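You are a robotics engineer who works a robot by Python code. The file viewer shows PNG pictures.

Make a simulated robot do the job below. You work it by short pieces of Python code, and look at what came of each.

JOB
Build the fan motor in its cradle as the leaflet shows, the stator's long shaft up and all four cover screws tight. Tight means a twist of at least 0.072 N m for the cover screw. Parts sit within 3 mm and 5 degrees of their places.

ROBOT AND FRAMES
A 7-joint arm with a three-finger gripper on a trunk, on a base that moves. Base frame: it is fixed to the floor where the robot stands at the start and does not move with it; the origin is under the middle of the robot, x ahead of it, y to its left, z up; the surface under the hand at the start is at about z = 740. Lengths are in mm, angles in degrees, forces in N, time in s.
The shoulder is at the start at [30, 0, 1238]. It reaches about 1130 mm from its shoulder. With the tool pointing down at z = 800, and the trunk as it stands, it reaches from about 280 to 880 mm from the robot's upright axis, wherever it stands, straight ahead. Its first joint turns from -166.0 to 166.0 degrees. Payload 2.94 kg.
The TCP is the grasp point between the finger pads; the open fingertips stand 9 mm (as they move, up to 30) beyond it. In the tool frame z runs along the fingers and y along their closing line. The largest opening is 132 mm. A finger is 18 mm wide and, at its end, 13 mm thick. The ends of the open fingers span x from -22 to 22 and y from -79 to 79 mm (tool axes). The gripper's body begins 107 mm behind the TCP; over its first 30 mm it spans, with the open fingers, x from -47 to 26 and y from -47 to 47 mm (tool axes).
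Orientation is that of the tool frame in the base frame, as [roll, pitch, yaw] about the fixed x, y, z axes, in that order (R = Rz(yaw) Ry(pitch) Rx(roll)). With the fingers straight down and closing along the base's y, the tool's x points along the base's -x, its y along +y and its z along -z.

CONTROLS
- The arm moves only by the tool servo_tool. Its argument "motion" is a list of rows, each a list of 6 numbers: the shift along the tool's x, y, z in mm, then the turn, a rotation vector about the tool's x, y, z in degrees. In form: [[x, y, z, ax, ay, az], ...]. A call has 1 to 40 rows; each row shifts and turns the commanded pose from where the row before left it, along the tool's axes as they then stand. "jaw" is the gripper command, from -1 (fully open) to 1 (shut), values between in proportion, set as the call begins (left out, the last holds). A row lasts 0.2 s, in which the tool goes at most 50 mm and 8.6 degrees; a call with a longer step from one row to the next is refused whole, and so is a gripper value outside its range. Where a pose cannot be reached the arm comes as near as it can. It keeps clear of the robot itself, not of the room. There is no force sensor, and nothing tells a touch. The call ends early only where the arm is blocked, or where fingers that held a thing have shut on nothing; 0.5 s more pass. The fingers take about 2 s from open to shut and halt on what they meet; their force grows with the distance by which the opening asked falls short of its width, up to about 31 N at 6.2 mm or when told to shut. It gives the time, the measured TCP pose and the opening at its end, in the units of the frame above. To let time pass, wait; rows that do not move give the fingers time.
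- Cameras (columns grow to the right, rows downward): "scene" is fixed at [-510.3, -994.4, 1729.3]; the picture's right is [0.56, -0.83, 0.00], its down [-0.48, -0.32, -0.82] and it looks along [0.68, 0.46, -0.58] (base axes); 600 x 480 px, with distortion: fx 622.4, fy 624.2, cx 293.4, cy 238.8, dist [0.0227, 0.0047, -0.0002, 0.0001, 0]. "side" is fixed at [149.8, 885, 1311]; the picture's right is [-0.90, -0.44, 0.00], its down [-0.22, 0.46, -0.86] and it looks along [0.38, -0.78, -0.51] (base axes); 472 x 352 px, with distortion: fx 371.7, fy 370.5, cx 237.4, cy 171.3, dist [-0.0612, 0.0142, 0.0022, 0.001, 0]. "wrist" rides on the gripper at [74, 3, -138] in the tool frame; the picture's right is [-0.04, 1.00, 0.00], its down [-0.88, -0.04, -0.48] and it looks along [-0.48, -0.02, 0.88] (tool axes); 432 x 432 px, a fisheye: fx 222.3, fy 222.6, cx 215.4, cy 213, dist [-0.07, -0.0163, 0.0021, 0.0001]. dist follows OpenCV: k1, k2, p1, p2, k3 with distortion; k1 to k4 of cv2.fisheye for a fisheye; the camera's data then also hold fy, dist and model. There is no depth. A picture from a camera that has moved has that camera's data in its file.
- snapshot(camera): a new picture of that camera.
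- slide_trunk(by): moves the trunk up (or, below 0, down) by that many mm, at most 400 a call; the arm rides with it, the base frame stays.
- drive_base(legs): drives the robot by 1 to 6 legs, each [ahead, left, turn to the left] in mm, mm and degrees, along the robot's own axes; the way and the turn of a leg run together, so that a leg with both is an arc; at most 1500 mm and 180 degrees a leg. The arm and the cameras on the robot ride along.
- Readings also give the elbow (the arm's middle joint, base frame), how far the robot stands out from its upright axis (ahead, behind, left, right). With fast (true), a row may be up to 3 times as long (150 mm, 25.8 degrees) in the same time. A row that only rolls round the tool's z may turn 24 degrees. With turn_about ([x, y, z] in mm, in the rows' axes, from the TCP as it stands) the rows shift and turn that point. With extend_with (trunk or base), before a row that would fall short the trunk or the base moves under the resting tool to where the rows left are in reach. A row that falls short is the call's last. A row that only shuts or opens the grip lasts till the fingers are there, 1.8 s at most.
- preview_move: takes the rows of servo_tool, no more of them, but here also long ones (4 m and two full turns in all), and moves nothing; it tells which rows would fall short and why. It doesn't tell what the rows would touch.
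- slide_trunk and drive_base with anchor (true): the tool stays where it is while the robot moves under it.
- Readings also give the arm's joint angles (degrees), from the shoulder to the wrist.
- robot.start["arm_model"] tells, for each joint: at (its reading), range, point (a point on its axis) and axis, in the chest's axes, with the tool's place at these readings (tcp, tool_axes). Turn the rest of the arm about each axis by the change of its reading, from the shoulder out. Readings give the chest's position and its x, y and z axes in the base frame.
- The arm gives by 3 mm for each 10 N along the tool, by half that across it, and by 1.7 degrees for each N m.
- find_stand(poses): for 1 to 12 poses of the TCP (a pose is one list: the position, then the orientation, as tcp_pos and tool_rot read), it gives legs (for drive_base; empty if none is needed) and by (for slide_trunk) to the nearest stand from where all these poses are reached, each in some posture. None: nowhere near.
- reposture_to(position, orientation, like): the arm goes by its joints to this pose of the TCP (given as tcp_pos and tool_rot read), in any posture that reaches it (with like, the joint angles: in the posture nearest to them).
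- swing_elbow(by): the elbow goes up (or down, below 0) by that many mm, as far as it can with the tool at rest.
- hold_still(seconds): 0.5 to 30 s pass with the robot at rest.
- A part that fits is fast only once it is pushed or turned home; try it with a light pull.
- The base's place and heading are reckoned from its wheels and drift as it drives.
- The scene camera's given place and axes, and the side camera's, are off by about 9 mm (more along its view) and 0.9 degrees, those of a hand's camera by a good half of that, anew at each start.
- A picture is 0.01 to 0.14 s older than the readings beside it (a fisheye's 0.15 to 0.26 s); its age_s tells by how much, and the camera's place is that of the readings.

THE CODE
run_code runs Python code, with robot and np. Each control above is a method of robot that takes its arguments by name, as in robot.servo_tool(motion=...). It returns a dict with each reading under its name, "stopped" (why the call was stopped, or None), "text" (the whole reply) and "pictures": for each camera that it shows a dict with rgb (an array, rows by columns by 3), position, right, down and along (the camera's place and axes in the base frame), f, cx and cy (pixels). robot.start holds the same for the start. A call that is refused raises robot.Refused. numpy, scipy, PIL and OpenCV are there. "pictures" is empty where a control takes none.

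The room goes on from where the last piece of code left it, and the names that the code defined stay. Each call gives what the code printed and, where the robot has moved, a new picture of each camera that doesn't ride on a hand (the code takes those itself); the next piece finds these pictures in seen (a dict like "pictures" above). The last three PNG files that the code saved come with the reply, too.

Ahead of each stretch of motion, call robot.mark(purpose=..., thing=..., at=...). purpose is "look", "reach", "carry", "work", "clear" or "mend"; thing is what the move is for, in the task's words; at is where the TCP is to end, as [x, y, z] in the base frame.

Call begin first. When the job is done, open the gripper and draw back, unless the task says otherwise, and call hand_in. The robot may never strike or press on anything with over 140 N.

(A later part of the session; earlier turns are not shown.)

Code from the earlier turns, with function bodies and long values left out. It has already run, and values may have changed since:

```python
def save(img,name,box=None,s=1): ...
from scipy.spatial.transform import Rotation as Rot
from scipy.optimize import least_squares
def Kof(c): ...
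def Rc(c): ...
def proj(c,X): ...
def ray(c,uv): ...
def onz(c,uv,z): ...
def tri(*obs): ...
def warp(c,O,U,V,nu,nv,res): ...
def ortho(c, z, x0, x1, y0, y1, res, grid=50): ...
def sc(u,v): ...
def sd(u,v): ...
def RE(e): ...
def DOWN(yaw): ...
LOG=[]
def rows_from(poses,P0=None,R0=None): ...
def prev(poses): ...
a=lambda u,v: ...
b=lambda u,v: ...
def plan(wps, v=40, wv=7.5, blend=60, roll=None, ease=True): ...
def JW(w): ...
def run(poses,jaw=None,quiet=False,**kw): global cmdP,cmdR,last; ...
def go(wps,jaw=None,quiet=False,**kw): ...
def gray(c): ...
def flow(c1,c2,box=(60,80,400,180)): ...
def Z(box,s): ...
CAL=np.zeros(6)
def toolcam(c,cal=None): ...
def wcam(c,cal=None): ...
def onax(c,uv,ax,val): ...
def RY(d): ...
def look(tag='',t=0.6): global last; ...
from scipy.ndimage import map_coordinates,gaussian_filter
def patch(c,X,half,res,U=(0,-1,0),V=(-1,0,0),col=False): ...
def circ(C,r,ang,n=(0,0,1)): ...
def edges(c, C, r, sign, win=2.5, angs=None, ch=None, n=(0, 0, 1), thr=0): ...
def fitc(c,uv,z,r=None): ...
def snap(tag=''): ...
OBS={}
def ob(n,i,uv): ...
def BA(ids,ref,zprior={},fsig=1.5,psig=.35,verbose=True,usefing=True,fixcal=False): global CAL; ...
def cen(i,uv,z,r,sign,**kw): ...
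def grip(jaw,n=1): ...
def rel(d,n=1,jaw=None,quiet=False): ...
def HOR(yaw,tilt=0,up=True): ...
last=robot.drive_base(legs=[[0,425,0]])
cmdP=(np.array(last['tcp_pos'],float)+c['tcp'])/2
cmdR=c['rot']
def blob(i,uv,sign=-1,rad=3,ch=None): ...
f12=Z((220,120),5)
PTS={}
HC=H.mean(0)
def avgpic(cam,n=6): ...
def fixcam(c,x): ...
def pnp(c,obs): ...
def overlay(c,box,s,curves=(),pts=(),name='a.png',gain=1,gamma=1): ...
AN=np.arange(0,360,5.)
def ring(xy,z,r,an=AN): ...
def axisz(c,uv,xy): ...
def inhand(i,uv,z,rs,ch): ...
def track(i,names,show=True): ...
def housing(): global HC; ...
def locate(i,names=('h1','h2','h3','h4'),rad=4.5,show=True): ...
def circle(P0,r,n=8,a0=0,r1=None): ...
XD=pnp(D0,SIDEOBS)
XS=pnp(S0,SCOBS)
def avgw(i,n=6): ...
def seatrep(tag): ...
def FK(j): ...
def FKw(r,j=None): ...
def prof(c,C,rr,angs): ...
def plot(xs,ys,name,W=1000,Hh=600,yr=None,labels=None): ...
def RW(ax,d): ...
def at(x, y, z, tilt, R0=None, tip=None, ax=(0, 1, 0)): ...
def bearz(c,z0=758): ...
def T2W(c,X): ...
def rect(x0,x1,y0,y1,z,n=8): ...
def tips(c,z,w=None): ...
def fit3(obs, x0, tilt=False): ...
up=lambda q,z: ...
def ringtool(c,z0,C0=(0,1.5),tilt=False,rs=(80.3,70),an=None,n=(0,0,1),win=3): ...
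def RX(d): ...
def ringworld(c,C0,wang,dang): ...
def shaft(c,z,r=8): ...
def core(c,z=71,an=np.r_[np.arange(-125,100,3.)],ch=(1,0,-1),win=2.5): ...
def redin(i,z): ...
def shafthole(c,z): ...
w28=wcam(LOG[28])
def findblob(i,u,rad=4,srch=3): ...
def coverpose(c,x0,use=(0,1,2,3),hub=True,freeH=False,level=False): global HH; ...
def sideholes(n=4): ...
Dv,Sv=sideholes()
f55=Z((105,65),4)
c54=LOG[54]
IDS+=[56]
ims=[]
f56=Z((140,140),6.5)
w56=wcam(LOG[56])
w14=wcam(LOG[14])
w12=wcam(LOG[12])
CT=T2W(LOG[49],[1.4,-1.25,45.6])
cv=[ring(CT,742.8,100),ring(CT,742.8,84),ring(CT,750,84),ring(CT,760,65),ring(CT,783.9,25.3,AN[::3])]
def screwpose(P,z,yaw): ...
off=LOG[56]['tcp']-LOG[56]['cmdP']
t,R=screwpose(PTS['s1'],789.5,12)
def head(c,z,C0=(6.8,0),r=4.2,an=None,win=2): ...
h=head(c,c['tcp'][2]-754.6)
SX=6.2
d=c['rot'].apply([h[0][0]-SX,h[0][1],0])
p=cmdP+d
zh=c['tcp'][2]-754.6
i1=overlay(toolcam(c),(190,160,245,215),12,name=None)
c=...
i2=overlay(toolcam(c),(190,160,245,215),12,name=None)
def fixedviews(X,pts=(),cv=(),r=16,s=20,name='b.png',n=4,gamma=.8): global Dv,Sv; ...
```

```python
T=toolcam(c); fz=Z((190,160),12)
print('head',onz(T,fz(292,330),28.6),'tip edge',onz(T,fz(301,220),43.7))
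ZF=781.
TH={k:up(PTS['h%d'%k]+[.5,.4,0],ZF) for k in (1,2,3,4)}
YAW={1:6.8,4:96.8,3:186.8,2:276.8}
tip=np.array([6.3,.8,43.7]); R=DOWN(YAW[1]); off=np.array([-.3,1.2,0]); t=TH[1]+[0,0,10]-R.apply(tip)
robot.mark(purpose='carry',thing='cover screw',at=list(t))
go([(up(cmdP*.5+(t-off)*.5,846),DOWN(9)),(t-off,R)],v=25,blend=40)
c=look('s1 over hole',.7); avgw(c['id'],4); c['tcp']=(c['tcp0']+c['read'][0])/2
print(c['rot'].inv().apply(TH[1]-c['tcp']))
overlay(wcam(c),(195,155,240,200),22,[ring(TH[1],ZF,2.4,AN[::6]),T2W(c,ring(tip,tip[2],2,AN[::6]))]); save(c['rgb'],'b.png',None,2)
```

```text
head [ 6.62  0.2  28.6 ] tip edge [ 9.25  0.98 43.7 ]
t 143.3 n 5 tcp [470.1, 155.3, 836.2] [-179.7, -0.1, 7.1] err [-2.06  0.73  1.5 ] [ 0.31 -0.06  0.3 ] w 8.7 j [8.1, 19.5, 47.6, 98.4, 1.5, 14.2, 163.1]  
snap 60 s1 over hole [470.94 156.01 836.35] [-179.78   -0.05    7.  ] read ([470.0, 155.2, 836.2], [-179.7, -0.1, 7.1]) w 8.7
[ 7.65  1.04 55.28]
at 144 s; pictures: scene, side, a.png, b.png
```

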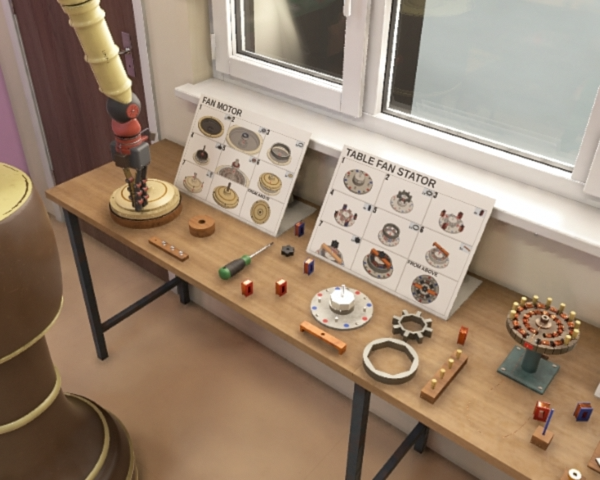

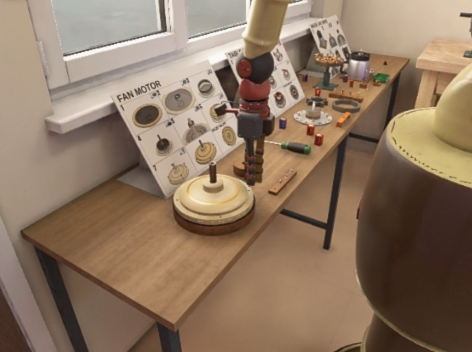

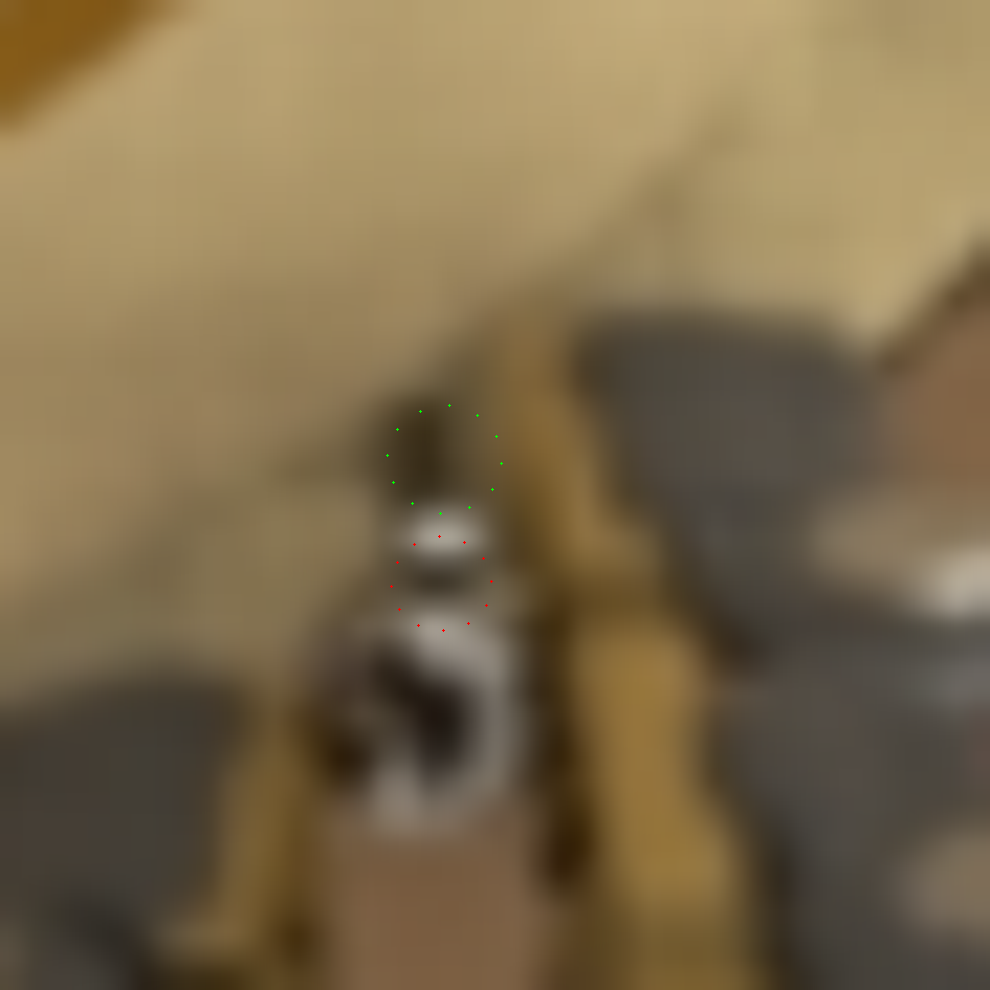

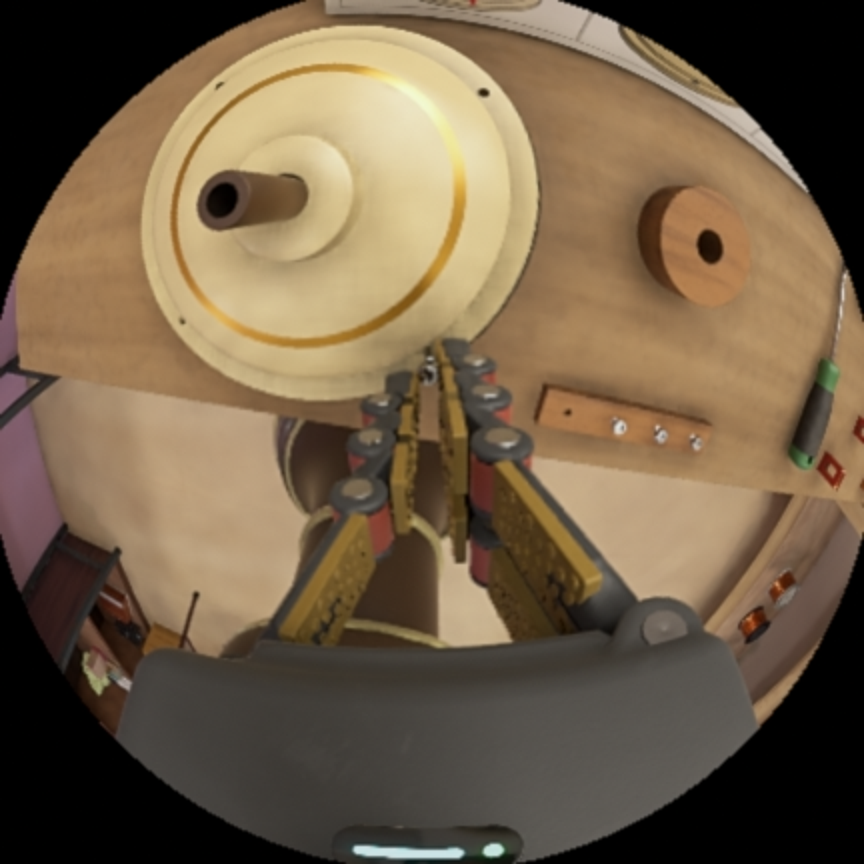

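```python
a2=lambda u,v:(u/2-.25,v/2-.25)
ob('t4',60,blob(60,a2(484,92),rad=4)); ob('t2',60,blob(60,a2(182,321),rad=2.8)); ob('block',60,cen(60,a2(709,246),766.5,10.4,1,win=2.5)[0])
for n,q in (('s2',a2(619,427)),('s3',a2(661,435)),('s4',a2(697,442))): ob(n,60,q)
ob('k1',60,blob(60,a2(568,412),rad=3.5)); ob('k1',59,blob(59,fz(955-660,80),rad=4))
# model of the assembled cover: centre, flange height, hole angle, gold ring radius and height
def ridge(c,C,r,angs,win=4,ch=(0,0,1)):
    rr=r+np.linspace(-win,win,41); im=np.asarray(c['rgb'],float)@np.array(ch,float); angs=np.asarray(angs,float)
    X=circ(C,rr[None,:]+0*angs[:,None],angs[:,None]+0*rr[None,:]); m=proj(c,X)
    rgb=np.stack([map_coordinates(np.asarray(c['rgb'],float)[...,k],[m[...,1],m[...,0]],order=1) for k in range(3)],-1)+1
    v=rgb[...,2]/rgb[...,0]; bg=np.linspace(0,1,41)[None,:]*(v[:,-1:]-v[:,:1])+v[:,:1]; d=np.clip(bg-v-.03,0,None)
    ok=(d.max(1)>.12)&(np.abs(v[:,0]-v[:,-1])<.12)&(rgb[:,0,0]>110)&(rgb[:,-1,0]>110)&(np.minimum(v[:,0],v[:,-1])>.52)
    k=(d*rr).sum(1)/(d.sum(1)+1e-9); return proj(c,circ(C,k,angs))[ok]
GR=65.;GZ=799.
ids=[54,55,56,60]; RG={i:ridge(wcam(LOG[i]),up(HC,GZ),GR,np.arange(0,360,3.),win=5) for i in ids}; print({i:len(v) for i,v in RG.items()})
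def covmodel(x,k): a=np.radians(x[3]+{3:0,2:90,1:180,4:270}[k]); return np.array([x[0]+x[6]*np.cos(a),x[1]+x[6]*np.sin(a),x[2]])
def posed(c,d):
    e=dict(c); e['tcp']=(c['tcp0']+c['read'][0])/2+d[:3]; e['rot']=Rot.from_rotvec(d[3:],degrees=True)*c['rot0']; return e
def f(x):
    r=[[(x[6]-91.3)/.1]]
    for j,i in enumerate(ids):
        d=x[7+6*j:13+6*j]; w=wcam(posed(LOG[i],d)); r.append(d/[.7,.7,.7,.07,.07,.07]/(4 if i==55 else 1))
        for k in (1,2,3,4):
            if i in OBS['t%d'%k]: r.append((proj(w,covmodel(x,k))-OBS['t%d'%k][i])/.15)
        for n in ('block','s1','s2','s3','s4','lf'):
            if i in OBS[n]: r.append((proj(w,PTS[n])-OBS[n][i])/.4)
        r.append((np.linalg.norm(onz(w,RG[i],x[5])[:,:2]-x[:2],axis=1)-x[4])/.6)
    return np.concatenate(r)
s=least_squares(f,np.r_[HC[:2],781,38.8,GR,GZ,91.3,np.zeros(24)],loss='soft_l1'); CV=s.x[:7]; print(CV,s.x[7:].reshape(-1,6),np.abs(s.fun).max())
TH={k:covmodel(CV,k) for k in (1,2,3,4)}; print(TH)
for j,i in enumerate(ids): e=posed(LOG[i],s.x[7+6*j:13+6*j]); LOG[i]['tcp'],LOG[i]['rot']=e['tcp'],e['rot']
c=LOG[60]; print(c['tcp'],c['tcp']-c['cmdP'],c['rot'].inv().apply(TH[1]-c['tcp']))
overlay(wcam(c),(195,155,240,200),22,[ring(TH[1],CV[2],2.4,AN[::6]),T2W(c,ring(tip,tip[2],2,AN[::6]))]);
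```

```text
{54: 54, 55: 61, 56: 2, 60: 102}
[549.72 213.3  781.17  38.77  63.77 799.39  91.28] [[-0.43  0.68  0.44  0.02  0.   -0.01]
 [ 0.77 -0.17 -7.52  0.05 -0.02 -0.13]
 [ 0.13 -0.31 -0.1  -0.01 -0.01  0.02]
 [ 0.89 -0.1   0.19 -0.03 -0.03 -0.03]] 5.434345734308105
{1: array([478.55, 156.15, 781.17]), 2: array([492.57, 284.47, 781.17]), 3: array([620.89, 270.45, 781.17]), 4: array([606.88, 142.13, 781.17])}
[471.37 155.51 836.47] [-0.79  0.93  1.77] [ 7.14  0.42 55.3 ]
at 144 s; pictures: a.png
```

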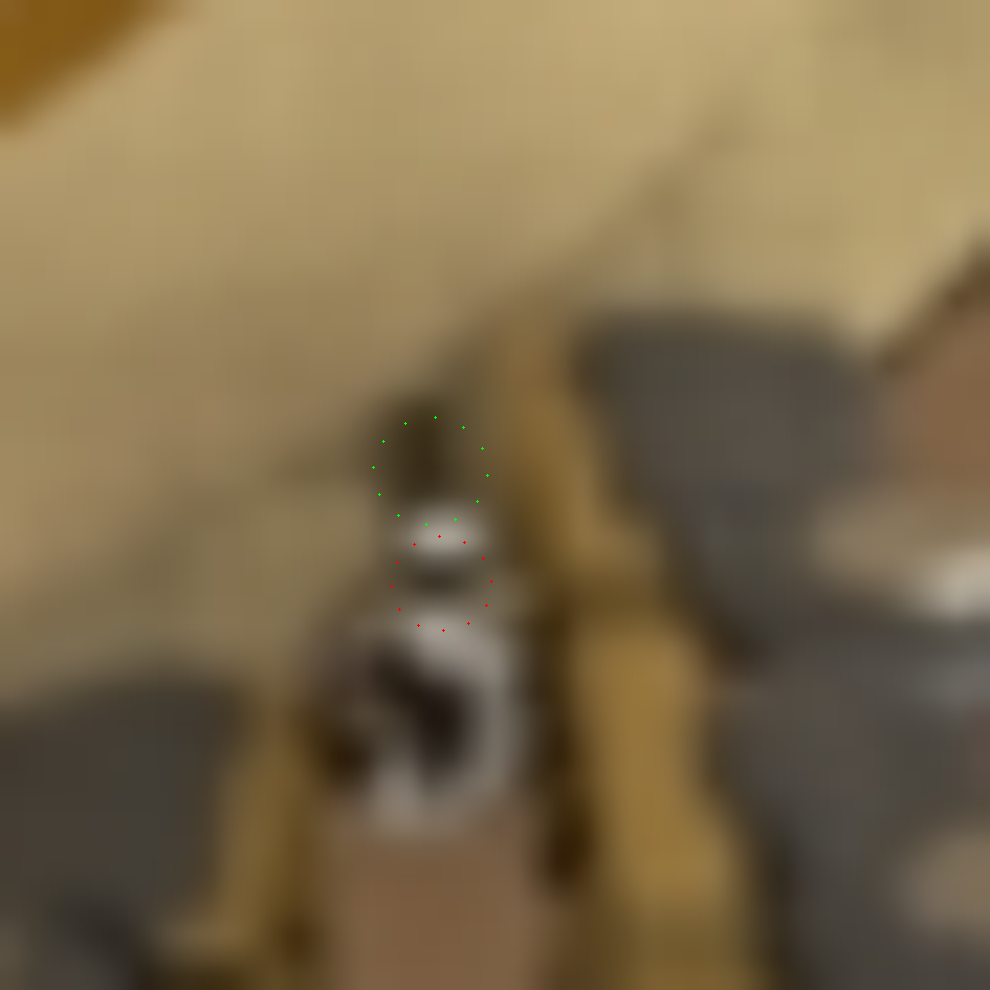

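```python
def locate2(i,holes=(),show=True,extra=()):
    c=LOG[i]; d=np.zeros(6)
    for it in range(2):
        w=wcam(posed(c,d)); rg=ridge(w,[CV[0],CV[1],CV[5]],CV[4],np.arange(0,360,3.),win=5)
        U={k:findblob(i,proj(w,TH[k]),rad=3.5,srch=2) for k in holes}
        def f(d):
            w=wcam(posed(c,d))
            return np.concatenate([d/[.7,.7,.7,.07,.07,.07],(np.linalg.norm(onz(w,rg,CV[5])[:,:2]-CV[:2],axis=1)-CV[4])/.6]+[(proj(w,TH[k])-U[k])/.25 for k in holes]+[(proj(w,X)-u)/.25 for X,u in extra])
        s=least_squares(f,d,loss='soft_l1'); d=s.x
    e=posed(c,d); c['tcp'],c['rot']=e['tcp'],e['rot']
    if show: print('loc',i,c['tcp'],'corr',d,'-cmd',c['tcp']-c['cmdP'],'n',len(rg),'res %.2f'%(np.median(np.abs(s.fun[6:]))*.6))
locate2(60,(4,)); tip=np.array([6.9,.6,43.7])
def tiperr(c,k): return TH[k]-T2W(c,tip)
e=tiperr(c,1); print(e); p=cmdP+e+[0,0,2.5]
robot.mark(purpose='carry',thing='cover screw',at=list(c['tcp']+e-[0,0,4]))
run([(p+[0,0,3],cmdR),(p,cmdR)])
c=look('s1 at hole',.5); avgw(c['id'],3); locate2(c['id'],(4,)); e=tiperr(c,1); print(e)
i1=overlay(wcam(c),(195,160,235,200),16,[ring(TH[1],CV[2],2.4,AN[::6]),T2W(c,ring(tip,tip[2],2,AN[::6]))],name=None)
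if np.linalg.norm(e[:2])<1.3:
    p=cmdP+e*[.8,.8,1]
    run([(p+[0,0,z],cmdR) for z in (.5,-1.5,-3.5)])
    c=look('s1 in hole',.5); avgw(c['id'],3); locate2(c['id'],(4,)); e=tiperr(c,1); print(e)
i2=overlay(wcam(c),(195,160,235,200),16,[ring(TH[1],CV[2],2.4,AN[::6]),T2W(c,ring(tip,tip[2],2,AN[::6]))],name=None)
save(np.hstack([i1,i2]),'a.png')
```

```text
loc 60 [471.37 155.35 836.63] corr [ 0.9  -0.25  0.36 -0.   -0.02 -0.  ] -cmd [-0.79  0.78  1.93] n 106 res 0.06
[  0.23   0.38 -11.76]
t 144.7 n 2 tcp [470.8, 155.5, 828.0] [-179.7, -0.1, 7.1] err [-1.59  0.55  2.56] [ 0.31 -0.06  0.3 ] w 8.7 j [8.0, 20.6, 48.0, 97.7, 1.6, 13.4, 163.0]  
snap 61 s1 at hole [471.4  155.53 827.22] [-179.8    -0.07    6.95] read ([471.1, 155.5, 828.3], [-179.7, -0.1, 7.1]) w 8.7
loc 61 [471.57 155.72 827.58] corr [ 0.32  0.21 -0.18 -0.   -0.01  0.03] -cmd [-0.82  0.77  2.14] n 105 res 0.06
[ 0.02  0.03 -2.71]
t 146.1 n 3 tcp [470.4, 155.3, 820.5] [-179.7, -0.1, 7.0] err [-2.01  0.33  1.27] [ 0.31 -0.06  0.2 ] w 8.7 j [8.0, 21.4, 48.3, 97.2, 1.6, 12.9, 163.1]  
snap 62 s1 in hole [471.14 154.72 820.26] [-179.84   -0.04    7.02] read ([470.5, 155.4, 820.4], [-179.7, -0.1, 7.0]) w 8.7
loc 62 [470.92 155.68 820.84] corr [ 0.1   0.62  0.51  0.01 -0.01  0.01] -cmd [-1.49  0.71  1.61] n 105 res 0.05
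[0.68 0.09 4.03]
at 147 s; pictures: scene, side, a.png
```

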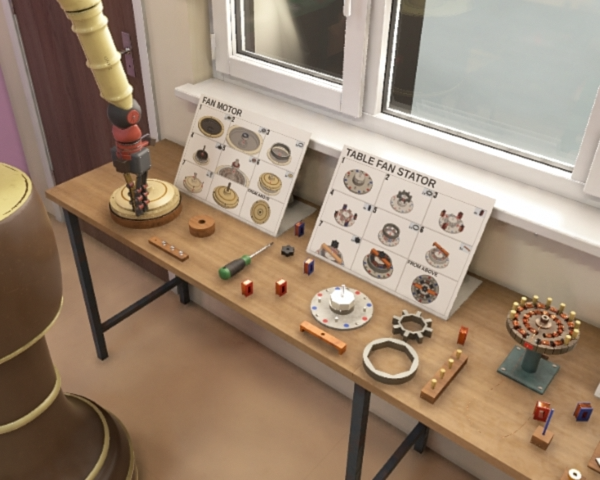

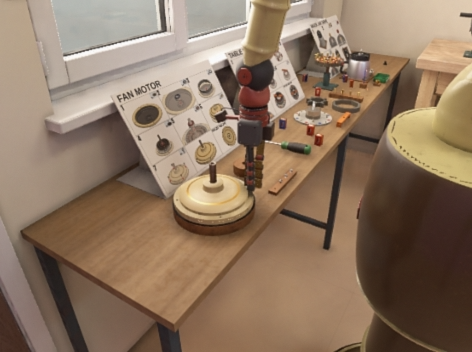

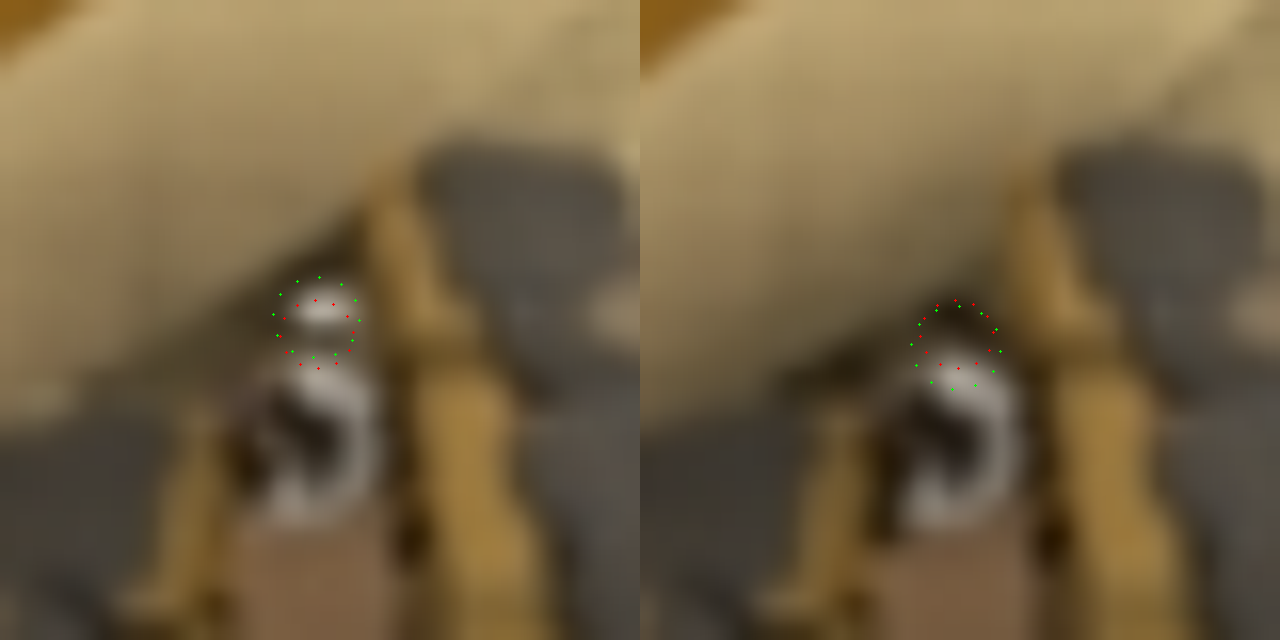

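```python
robot.mark(purpose='clear',thing='cover screw',at=list(c['tcp']+[0,0,1]))
p=cmdP+[.4,0,.7]; run([(p,cmdR)]*3,jaw=JW(13.5))
c=look('s1 released',.5); avgw(c['id'],3); locate2(c['id'],(4,))
overlay(wcam(c),(190,160,245,215),16,[ring(TH[1],CV[2],2.4,AN[::6]),ring(TH[1],CV[2]+9.5,4.3,AN[::6])]);
```

```text
t 147.8 n 3 tcp [470.8, 155.5, 820.4] [-179.6, 0.0, 7.1] err [-2.01  0.53  0.47] [0.4  0.05 0.3 ] w 13.4 j [7.9, 21.5, 48.2, 97.1, 1.4, 13.1, 163.3]  
snap 63 s1 released [470.95 154.62 819.31] [-179.84    0.08    7.07] read ([470.9, 155.5, 820.4], [-179.6, 0.0, 7.1]) w 13.4
blob far [244.09  41.35] [ 245.48   51.28  116.5  -165.28    0.04]
blob far [244.09  41.35] [ 245.48   51.28  116.5  -165.28    0.04]
loc 63 [471.26 155.84 820.86] corr [ 0.34  0.78  1.01  0.01 -0.02  0.  ] -cmd [-1.54  0.87  0.94] n 105 res 0.04
at 148 s; pictures: scene, side, a.png
```

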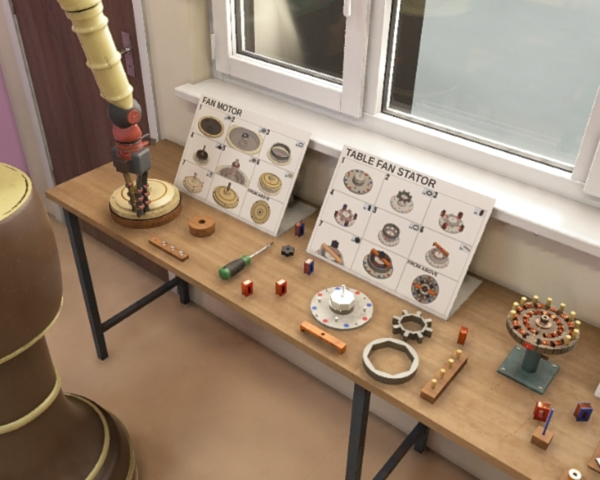

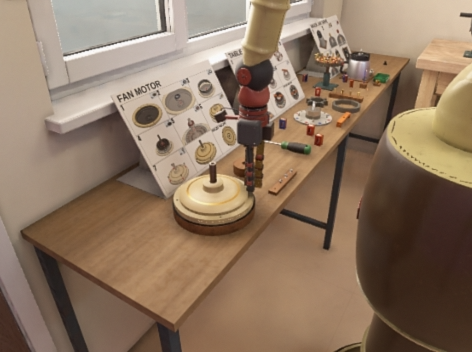

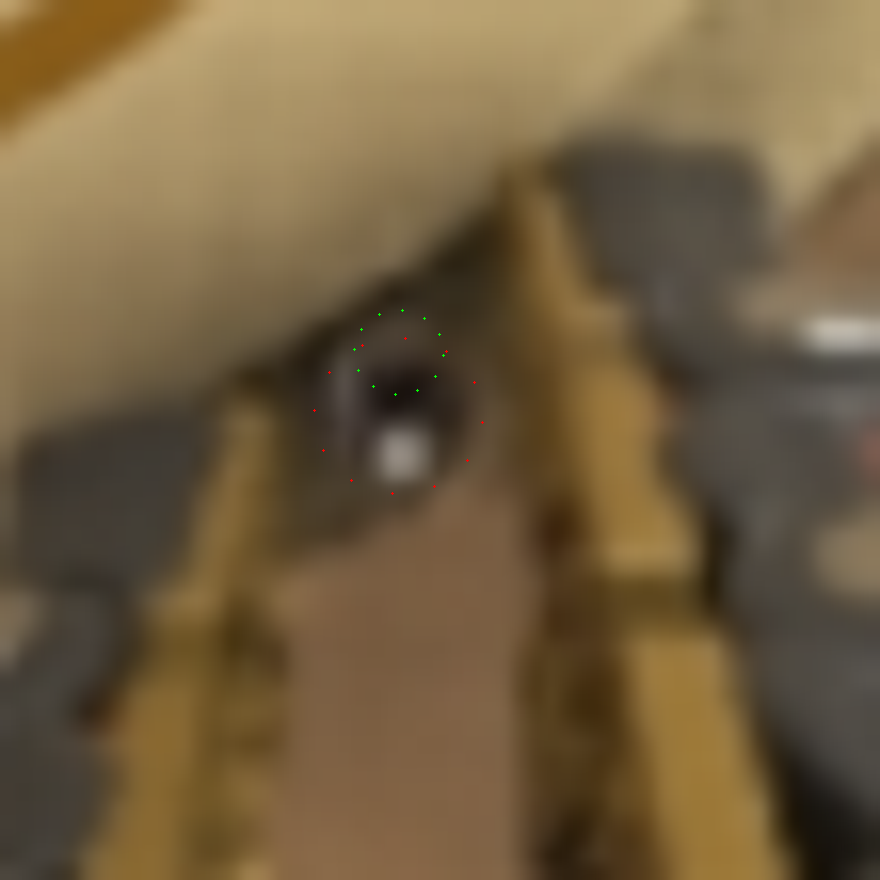

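```python
def reachscrew(name,yaw,yaw0,via=(),zup=848,off=np.array([-.6,.6,-.3])):
    global c,h
    t,R=screwpose(PTS[name],790,yaw)
    robot.mark(purpose='reach',thing='cover screw',at=list(t))
    go([(up(cmdP,zup),DOWN(yaw0+np.sign(yaw-yaw0)*2))]+list(via)+[(up(t-off,822),DOWN(yaw-np.sign(yaw-yaw0)*4)),(t-off,R)],jaw=JW(17),v=[22]+[42]*(len(via)+1)+[18],wv=8.3,blend=[13]+[50]*len(via)+[15])
    c=look('at '+name,.6); avgw(c['id'],4); c['tcp']=(c['tcp0']+c['read'][0])/2
    h=head(c,c['tcp'][2]-754.6,C0=c['rot'].inv().apply(PTS[name]-c['tcp'])[:2]); print(h,c['tcp']-cmdP,c['rot'].inv().apply(PTS[name]-c['tcp']))
    overlay(toolcam(c),(185,155,250,220),11,[ring(h[0],h[0][2],h[1],AN[::4])]); save(c['rgb'],'b.png',None,2)
reachscrew('s2',90,6.8)
overlay(wcam(c),(230,0,330,70),10,[],[TH[1]],name='c.png');
```

```text
t 151.5 n 14 tcp [433.4, 29.1, 792.5] [-179.9, 0.1, 89.9] err [-1.37 -0.01  2.2 ] [-0.1  0.1 -0.1] w 17.1 j [24.9, 25.1, 49.5, 94.3, -0.1, 11.0, 65.0]  
snap 64 at s2 [433.69  28.61 792.41] [-179.99    0.09   89.79] read ([433.4, 29.3, 792.9], [-180.0, 0.2, 89.9]) w 17.1
(array([ 6.66, -0.26, 38.06]), np.float64(4.442804925649562), np.float64(0.3070258122368412)) [-1.22 -0.16  2.36] [ 7.02  0.61 38.26]
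at 152 s; pictures: scene, side, a.png, b.png, c.png
```

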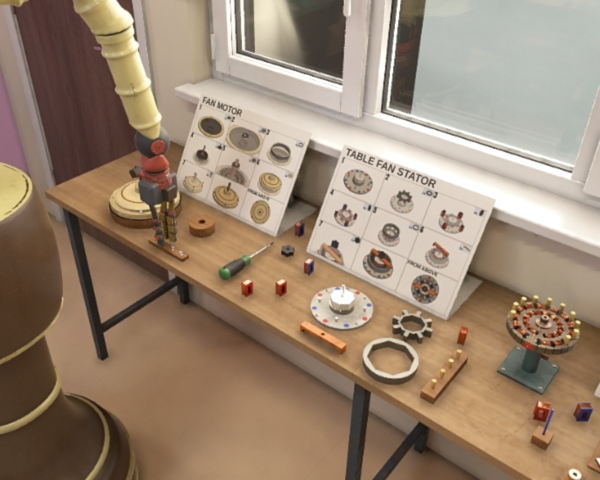

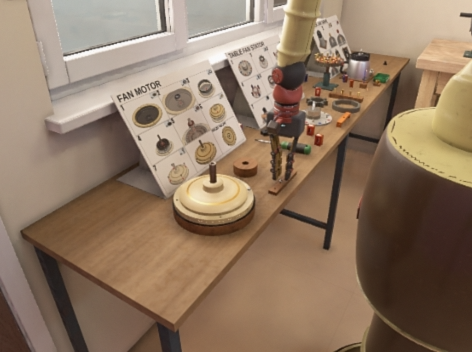

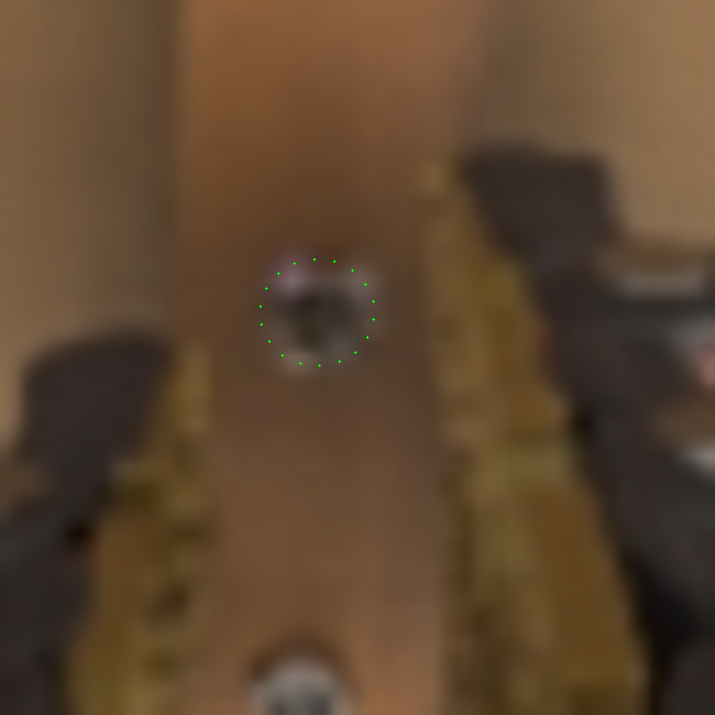

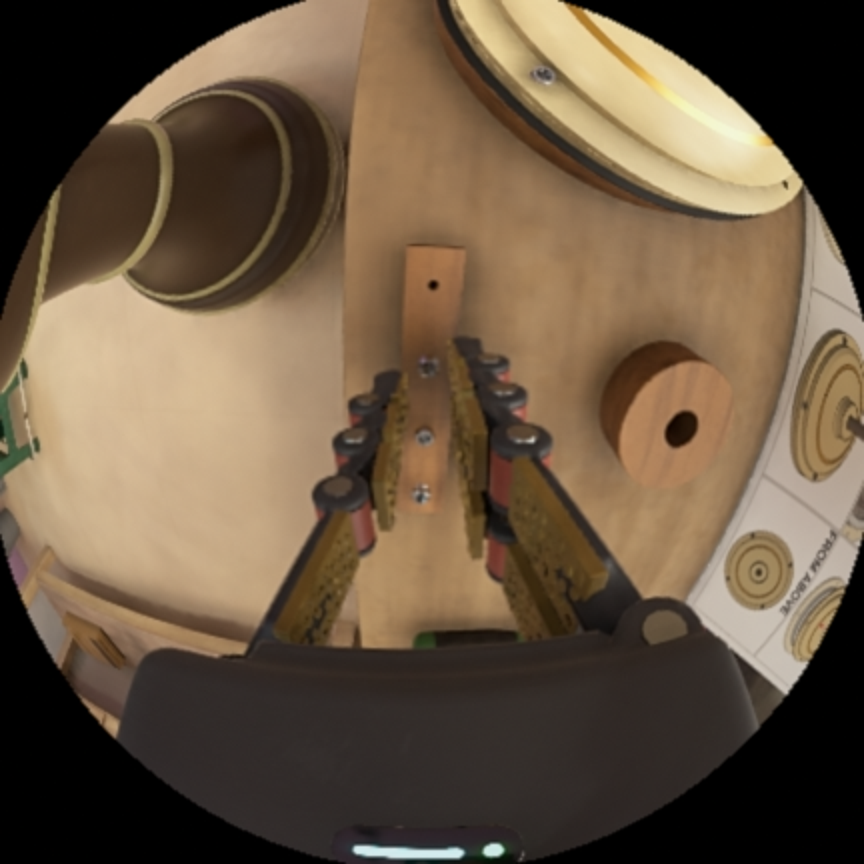

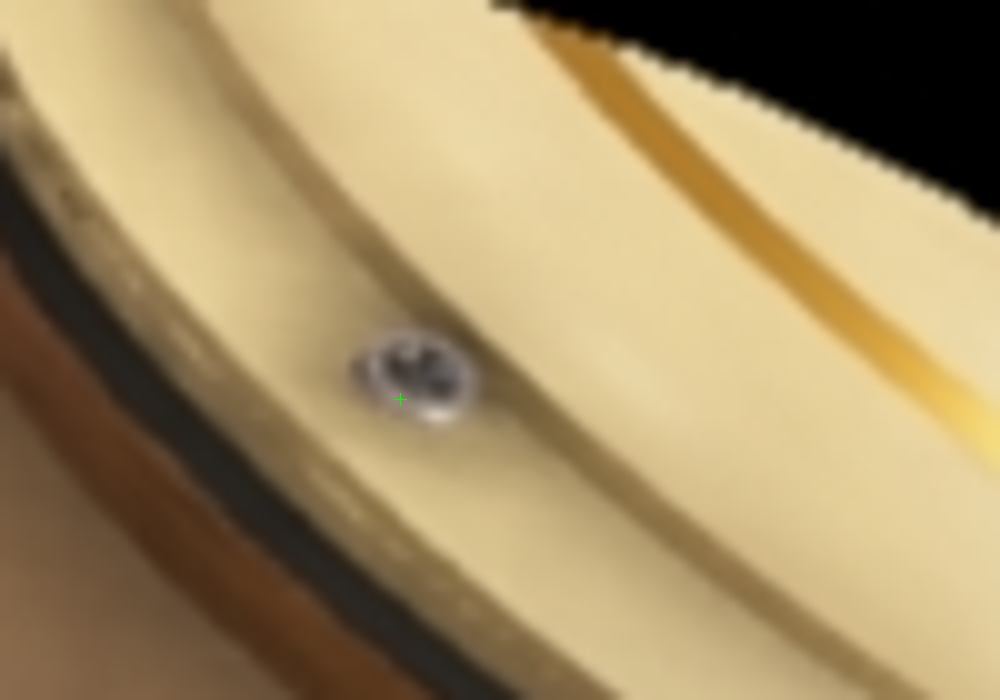

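```python
print(axisz(wcam(c),Z((230,0),10)(420,373),TH[1]))
def pickscrew(k,yaw0,via=(),off=np.array([-.9,.8,.8]),holes=()):
    global c,tip
    d=c['rot'].apply([h[0][0]-SX,h[0][1],0]); d[2]=783.2-c['tcp'][2]; p=cmdP+d
    robot.mark(purpose='reach',thing='cover screw',at=list(c['tcp']+d))
    run([(p+[0,0,3],cmdR),(p,cmdR)]); grip(1)
    c=snap('gripped'); c['tcp']=(c['tcp0']+c['read'][0])/2; zh=(c['tcp'][2]+783.2)/2-754.6; print('zh',zh,c['tcp'][2]-754.6)
    i1=overlay(toolcam(c),(195,160,240,205),14,name=None)
    if not 6<last['gripper_width']<10: save(i1,'a.png'); return
    tip=np.array([6.7,.5,zh+15.1]); R=DOWN(YAW[k]); t=TH[k]+[0,0,9]-R.apply(tip)
    robot.mark(purpose='carry',thing='cover screw',at=list(t))
    sg=np.sign(YAW[k]-yaw0)
    go([(cmdP+[0,0,14],cmdR),(up(cmdP,852),DOWN(yaw0+sg*1.5))]+list(via)+[(up(t-off,858),DOWN(YAW[k]-sg*1.5)),(t-off,R)],v=[10,30]+[42]*(len(via)+1)+[16],wv=8.3,blend=[0,25]+[50]*len(via)+[12])
    c=look('over hole',.7); avgw(c['id'],4); locate2(c['id'],holes); print(c['rot'].inv().apply(TH[k]-c['tcp']))
    overlay(wcam(c),(195,155,240,200),22,[ring(TH[k],CV[2],2.4,AN[::6]),T2W(c,ring(tip,tip[2],2,AN[::6])),T2W(c,ring([6.4,0],zh,4.3,AN[::6]))]); save(c['rgb'],'b.png',None,2)
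pickscrew(4,90)
```

```text
(np.float64(788.00000000002), np.float64(0.4293854592395216))
t 152.7 n 2 tcp [433.4, 30.6, 781.5] [-179.9, 0.2, 89.9] err [-1.11  1.03  0.66] [-0.2  0.1 -0.1] w 17.1 j [24.8, 26.3, 49.9, 93.5, -0.4, 10.2, 65.5]  
t 153.7 n 1 tcp [434.8, 28.4, 782.5] [-179.9, 0.1, 89.9] err [ 0.29 -1.17  1.66] [-0.1  0.1 -0.1] w 8.8 j [24.8, 26.2, 49.9, 93.5, -0.3, 10.3, 65.3]  
snap 65 gripped [433.69  29.02 782.01] [-179.96    0.08   89.76] read ([434.8, 28.4, 782.5], [-179.9, 0.1, 89.9]) w 8.8
zh 28.12630418820106 27.6526083764021
t 156.4 n 11 tcp [606.3, 136.9, 835.1] [-179.9, -0.3, 96.8] err [-1.77  2.28  2.5 ] [0.29 0.13 0.  ] w 8.8 j [7.9, 33.3, 39.1, 79.8, 0.6, 27.7, 74.3]  
snap 66 over hole [607.69 136.48 834.12] [-179.9    -0.15   96.79] read ([606.4, 136.8, 835.0], [-179.8, -0.3, 96.8]) w 8.8
loc 66 [607.82 136.57 834.46] corr [ 0.78 -0.07 -0.1   0.01 -0.01 -0.01] -cmd [-0.25  1.95  1.85] n 113 res 0.07
[ 5.49 -0.2  53.3 ]
at 157 s; pictures: scene, side, a.png, b.png
```

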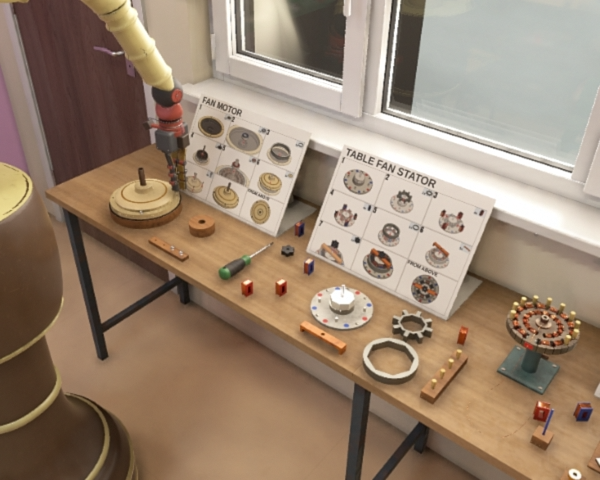

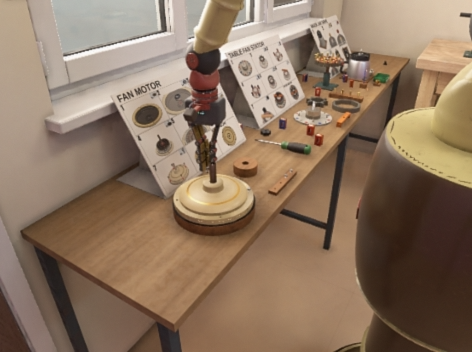

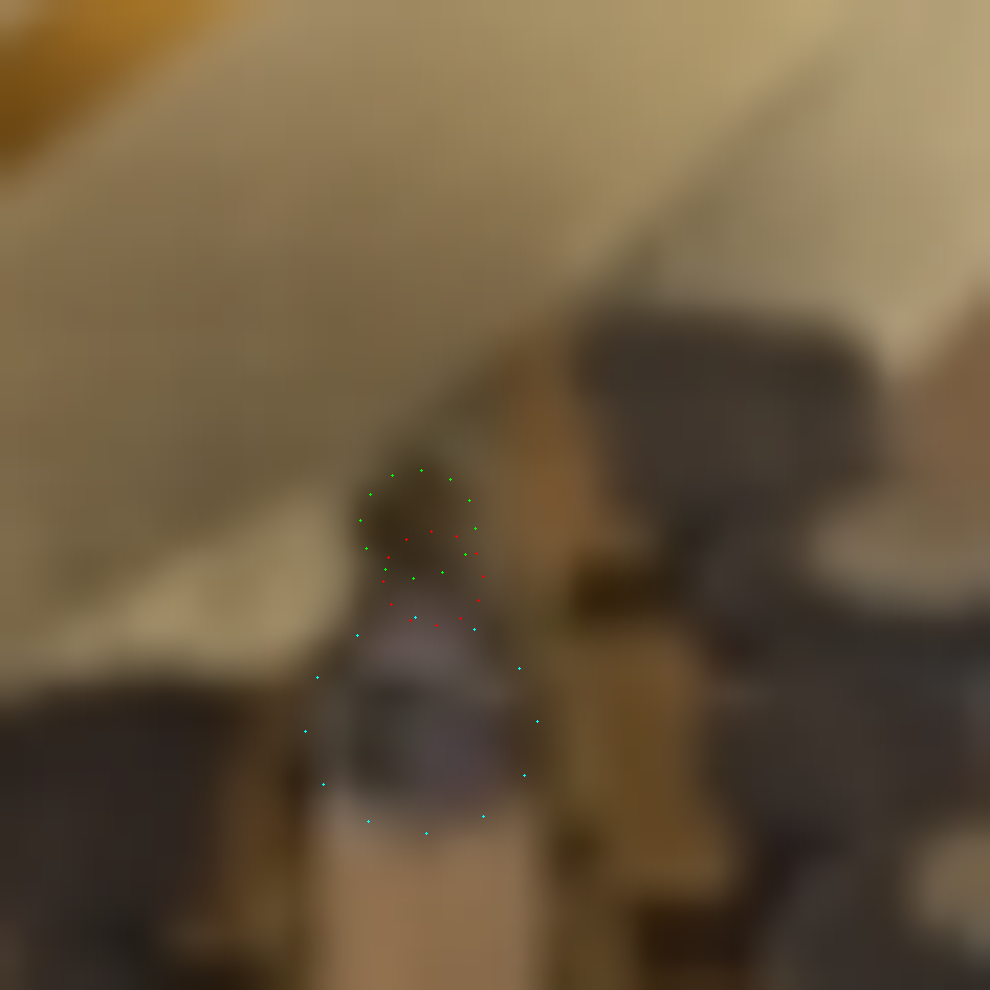

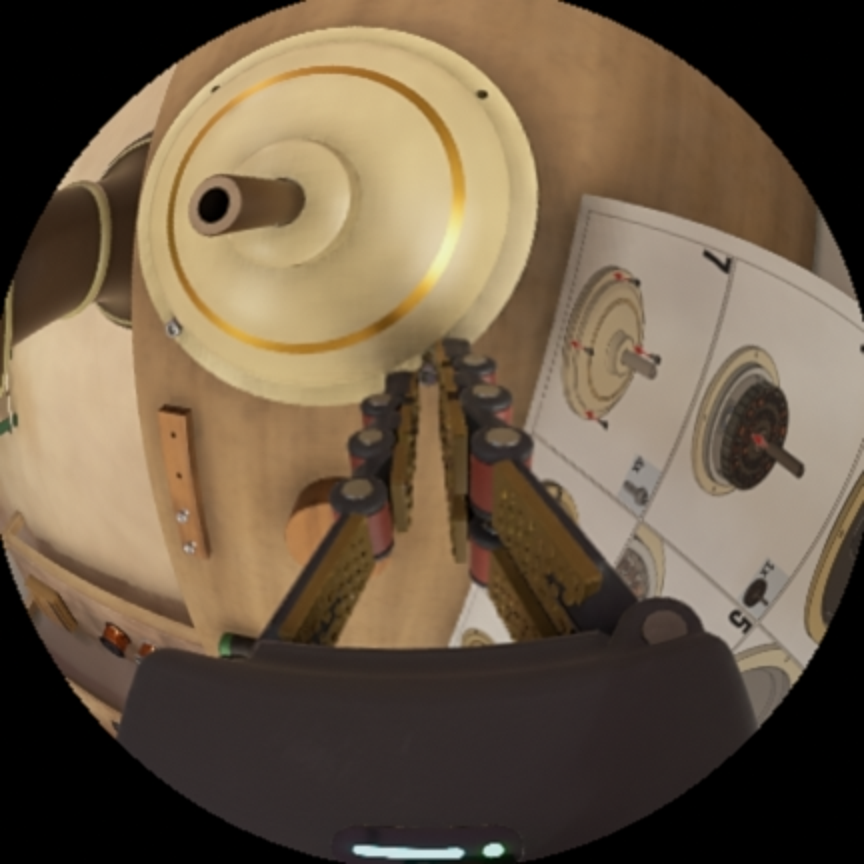

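```python
def insertscrew(k,holes=()):
    global c
    def pic(): return overlay(wcam(c),(195,160,235,200),12,[ring(TH[k],CV[2],2.4,AN[::6]),T2W(c,ring(tip,tip[2],2,AN[::6]))],name=None,gamma=.7)
    ims=[pic()]
    e=tiperr(c,k); p=cmdP+e+[0,0,2.5]
    robot.mark(purpose='carry',thing='cover screw',at=list(c['tcp']+e-[0,0,4]))
    run([(p+[0,0,3],cmdR),(p,cmdR)])
    c=look('at hole',.5); avgw(c['id'],3); locate2(c['id'],holes); e=tiperr(c,k); print(e); ims.append(pic())
    if np.linalg.norm(e[:2])<1.3:
        p=cmdP+e*[.9,.9,0]; p[2]+=821-c['tcp'][2]
        run([(p+[0,0,z],cmdR) for z in (4.2,2,0)])
        c=look('in hole',.5); avgw(c['id'],3); locate2(c['id'],holes); e=tiperr(c,k); print(e); ims.append(pic())
    save(np.hstack(ims),'a.png')
tip[:2]=[6.7,.2]; insertscrew(4)
```

```text
t 157.7 n 2 tcp [606.7, 135.2, 826.8] [-179.8, -0.3, 96.8] err [-1.1   1.81  1.77] [0.27 0.23 0.  ] w 8.8 j [8.0, 34.2, 39.3, 79.4, 0.6, 27.1, 74.3]  
snap 67 at hole [606.83 134.52 826.34] [-179.93   -0.29   96.72] read ([606.6, 135.4, 827.2], [-179.8, -0.3, 96.8]) w 8.8
loc 67 [607.18 135.44 826.49] corr [ 0.47  0.48 -0.28  0.01 -0.01 -0.01] -cmd [-0.61  2.04  1.46] n 113 res 0.05
[ 0.35 -0.2  -2.13]
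t 159.3 n 3 tcp [606.4, 134.8, 822.0] [-179.9, -0.3, 96.8] err [-1.71  1.58  2.46] [0.29 0.13 0.  ] w 8.8 j [8.1, 34.7, 39.4, 79.0, 0.6, 26.8, 74.2]  
snap 68 in hole [607.64 134.67 821.87] [-179.95   -0.26   96.75] read ([606.5, 134.7, 821.9], [-179.9, -0.3, 96.8]) w 8.8
loc 68 [607.58 134.99 821.01] corr [ 0.52  0.31 -0.87  0.   -0.02 -0.01] -cmd [-0.52  1.78  1.48] n 113 res 0.06
[-0.08  0.27  3.36]
at 160 s; pictures: scene, side, a.png
```

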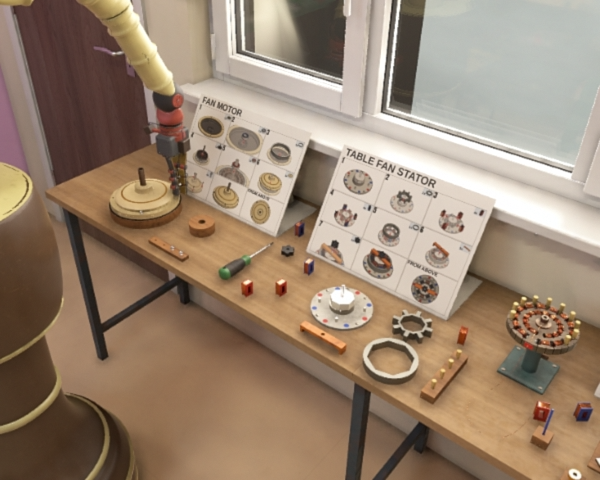

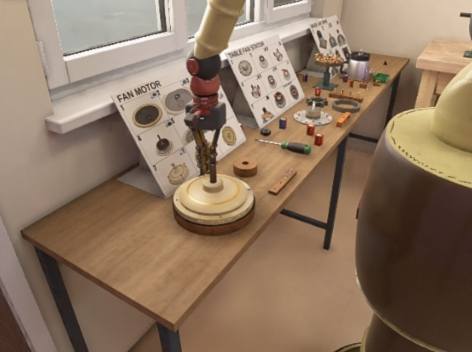

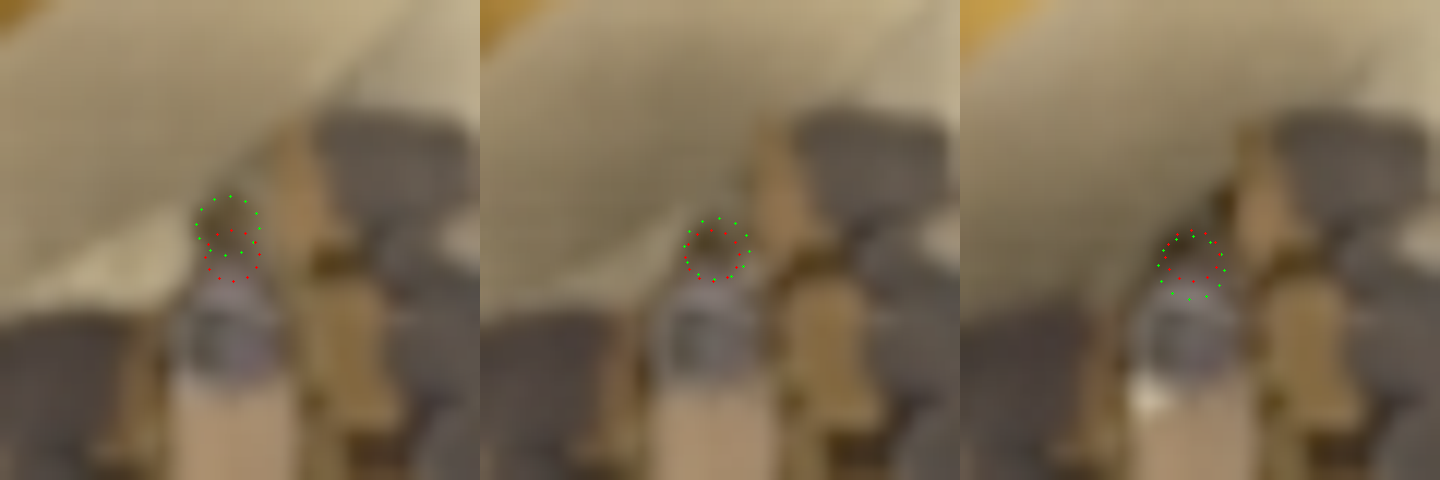

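```python
def releasescrew(k):
    global c
    robot.mark(purpose='clear',thing='cover screw',at=list(c['tcp']))
    p=cmdP+[0,0,.4]; run([(p,cmdR)]*3,jaw=JW(13.5))
    c=look('released',.5); avgw(c['id'],3); locate2(c['id'])
    overlay(wcam(c),(190,160,245,215),12,[ring(TH[k],CV[2]+7,4.3,AN[::6])],name='c.png',gamma=.7)
releasescrew(4)
```

```text
t 161.1 n 3 tcp [606.3, 134.9, 822.5] [-179.8, -0.2, 96.8] err [-1.81  1.68  2.56] [0.17 0.22 0.  ] w 13.1 j [8.0, 34.7, 39.4, 79.0, 0.5, 26.9, 74.4]  
snap 69 released [606.96 135.23 821.39] [-179.91   -0.25   96.77] read ([606.3, 134.9, 822.5], [-179.8, -0.2, 96.8]) w 13.1
loc 69 [607.42 135.14 821.69] corr [ 0.79  0.08 -0.26  0.01 -0.01 -0.01] -cmd [-0.69  1.93  1.75] n 113 res 0.05
at 162 s; pictures: scene, side, c.png
```

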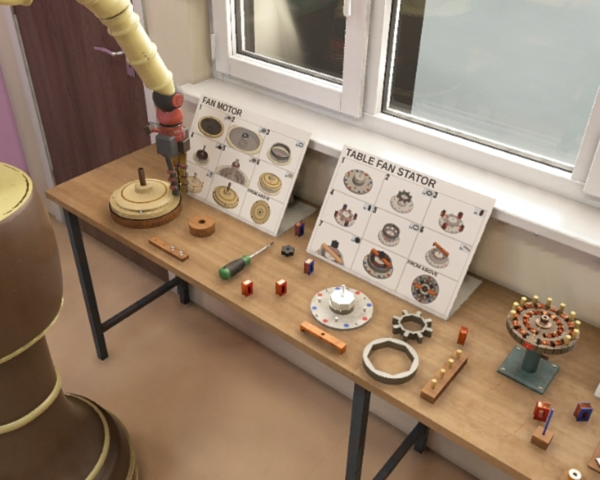

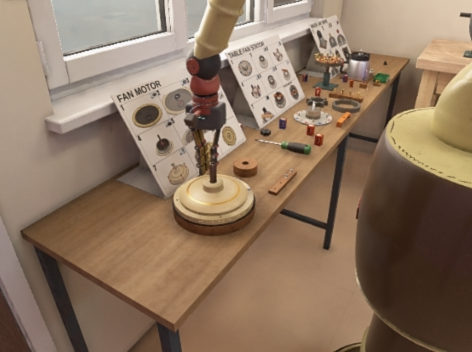

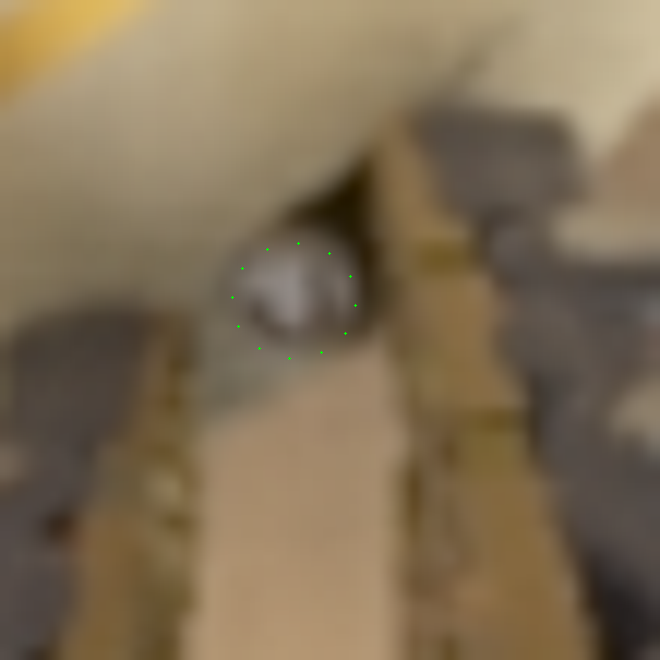

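```python
reachscrew('s3',150,96.8,off=np.array([-.8,0,1.]))
```

```text
t 164.3 n 11 tcp [435.5, -0.4, 790.5] [-180.0, -0.1, 149.8] err [-1.29  0.67  1.5 ] [ 0.05  0.09 -0.2 ] w 17.0 j [28.0, 26.5, 48.6, 92.4, 0.3, 12.4, 1.4]  
snap 70 at s3 [436.08   0.95 790.16] [179.96  -0.19 149.76] read ([435.5, -0.3, 790.6], [-180.0, -0.1, 149.8]) w 17.0
(array([ 4.1 , -0.67, 35.78]), np.float64(4.704261094136473), np.float64(0.06658036808371737)) [-0.99  1.39  1.38] [ 5.22 -1.15 35.52]
at 165 s; pictures: scene, side, a.png, b.png
```

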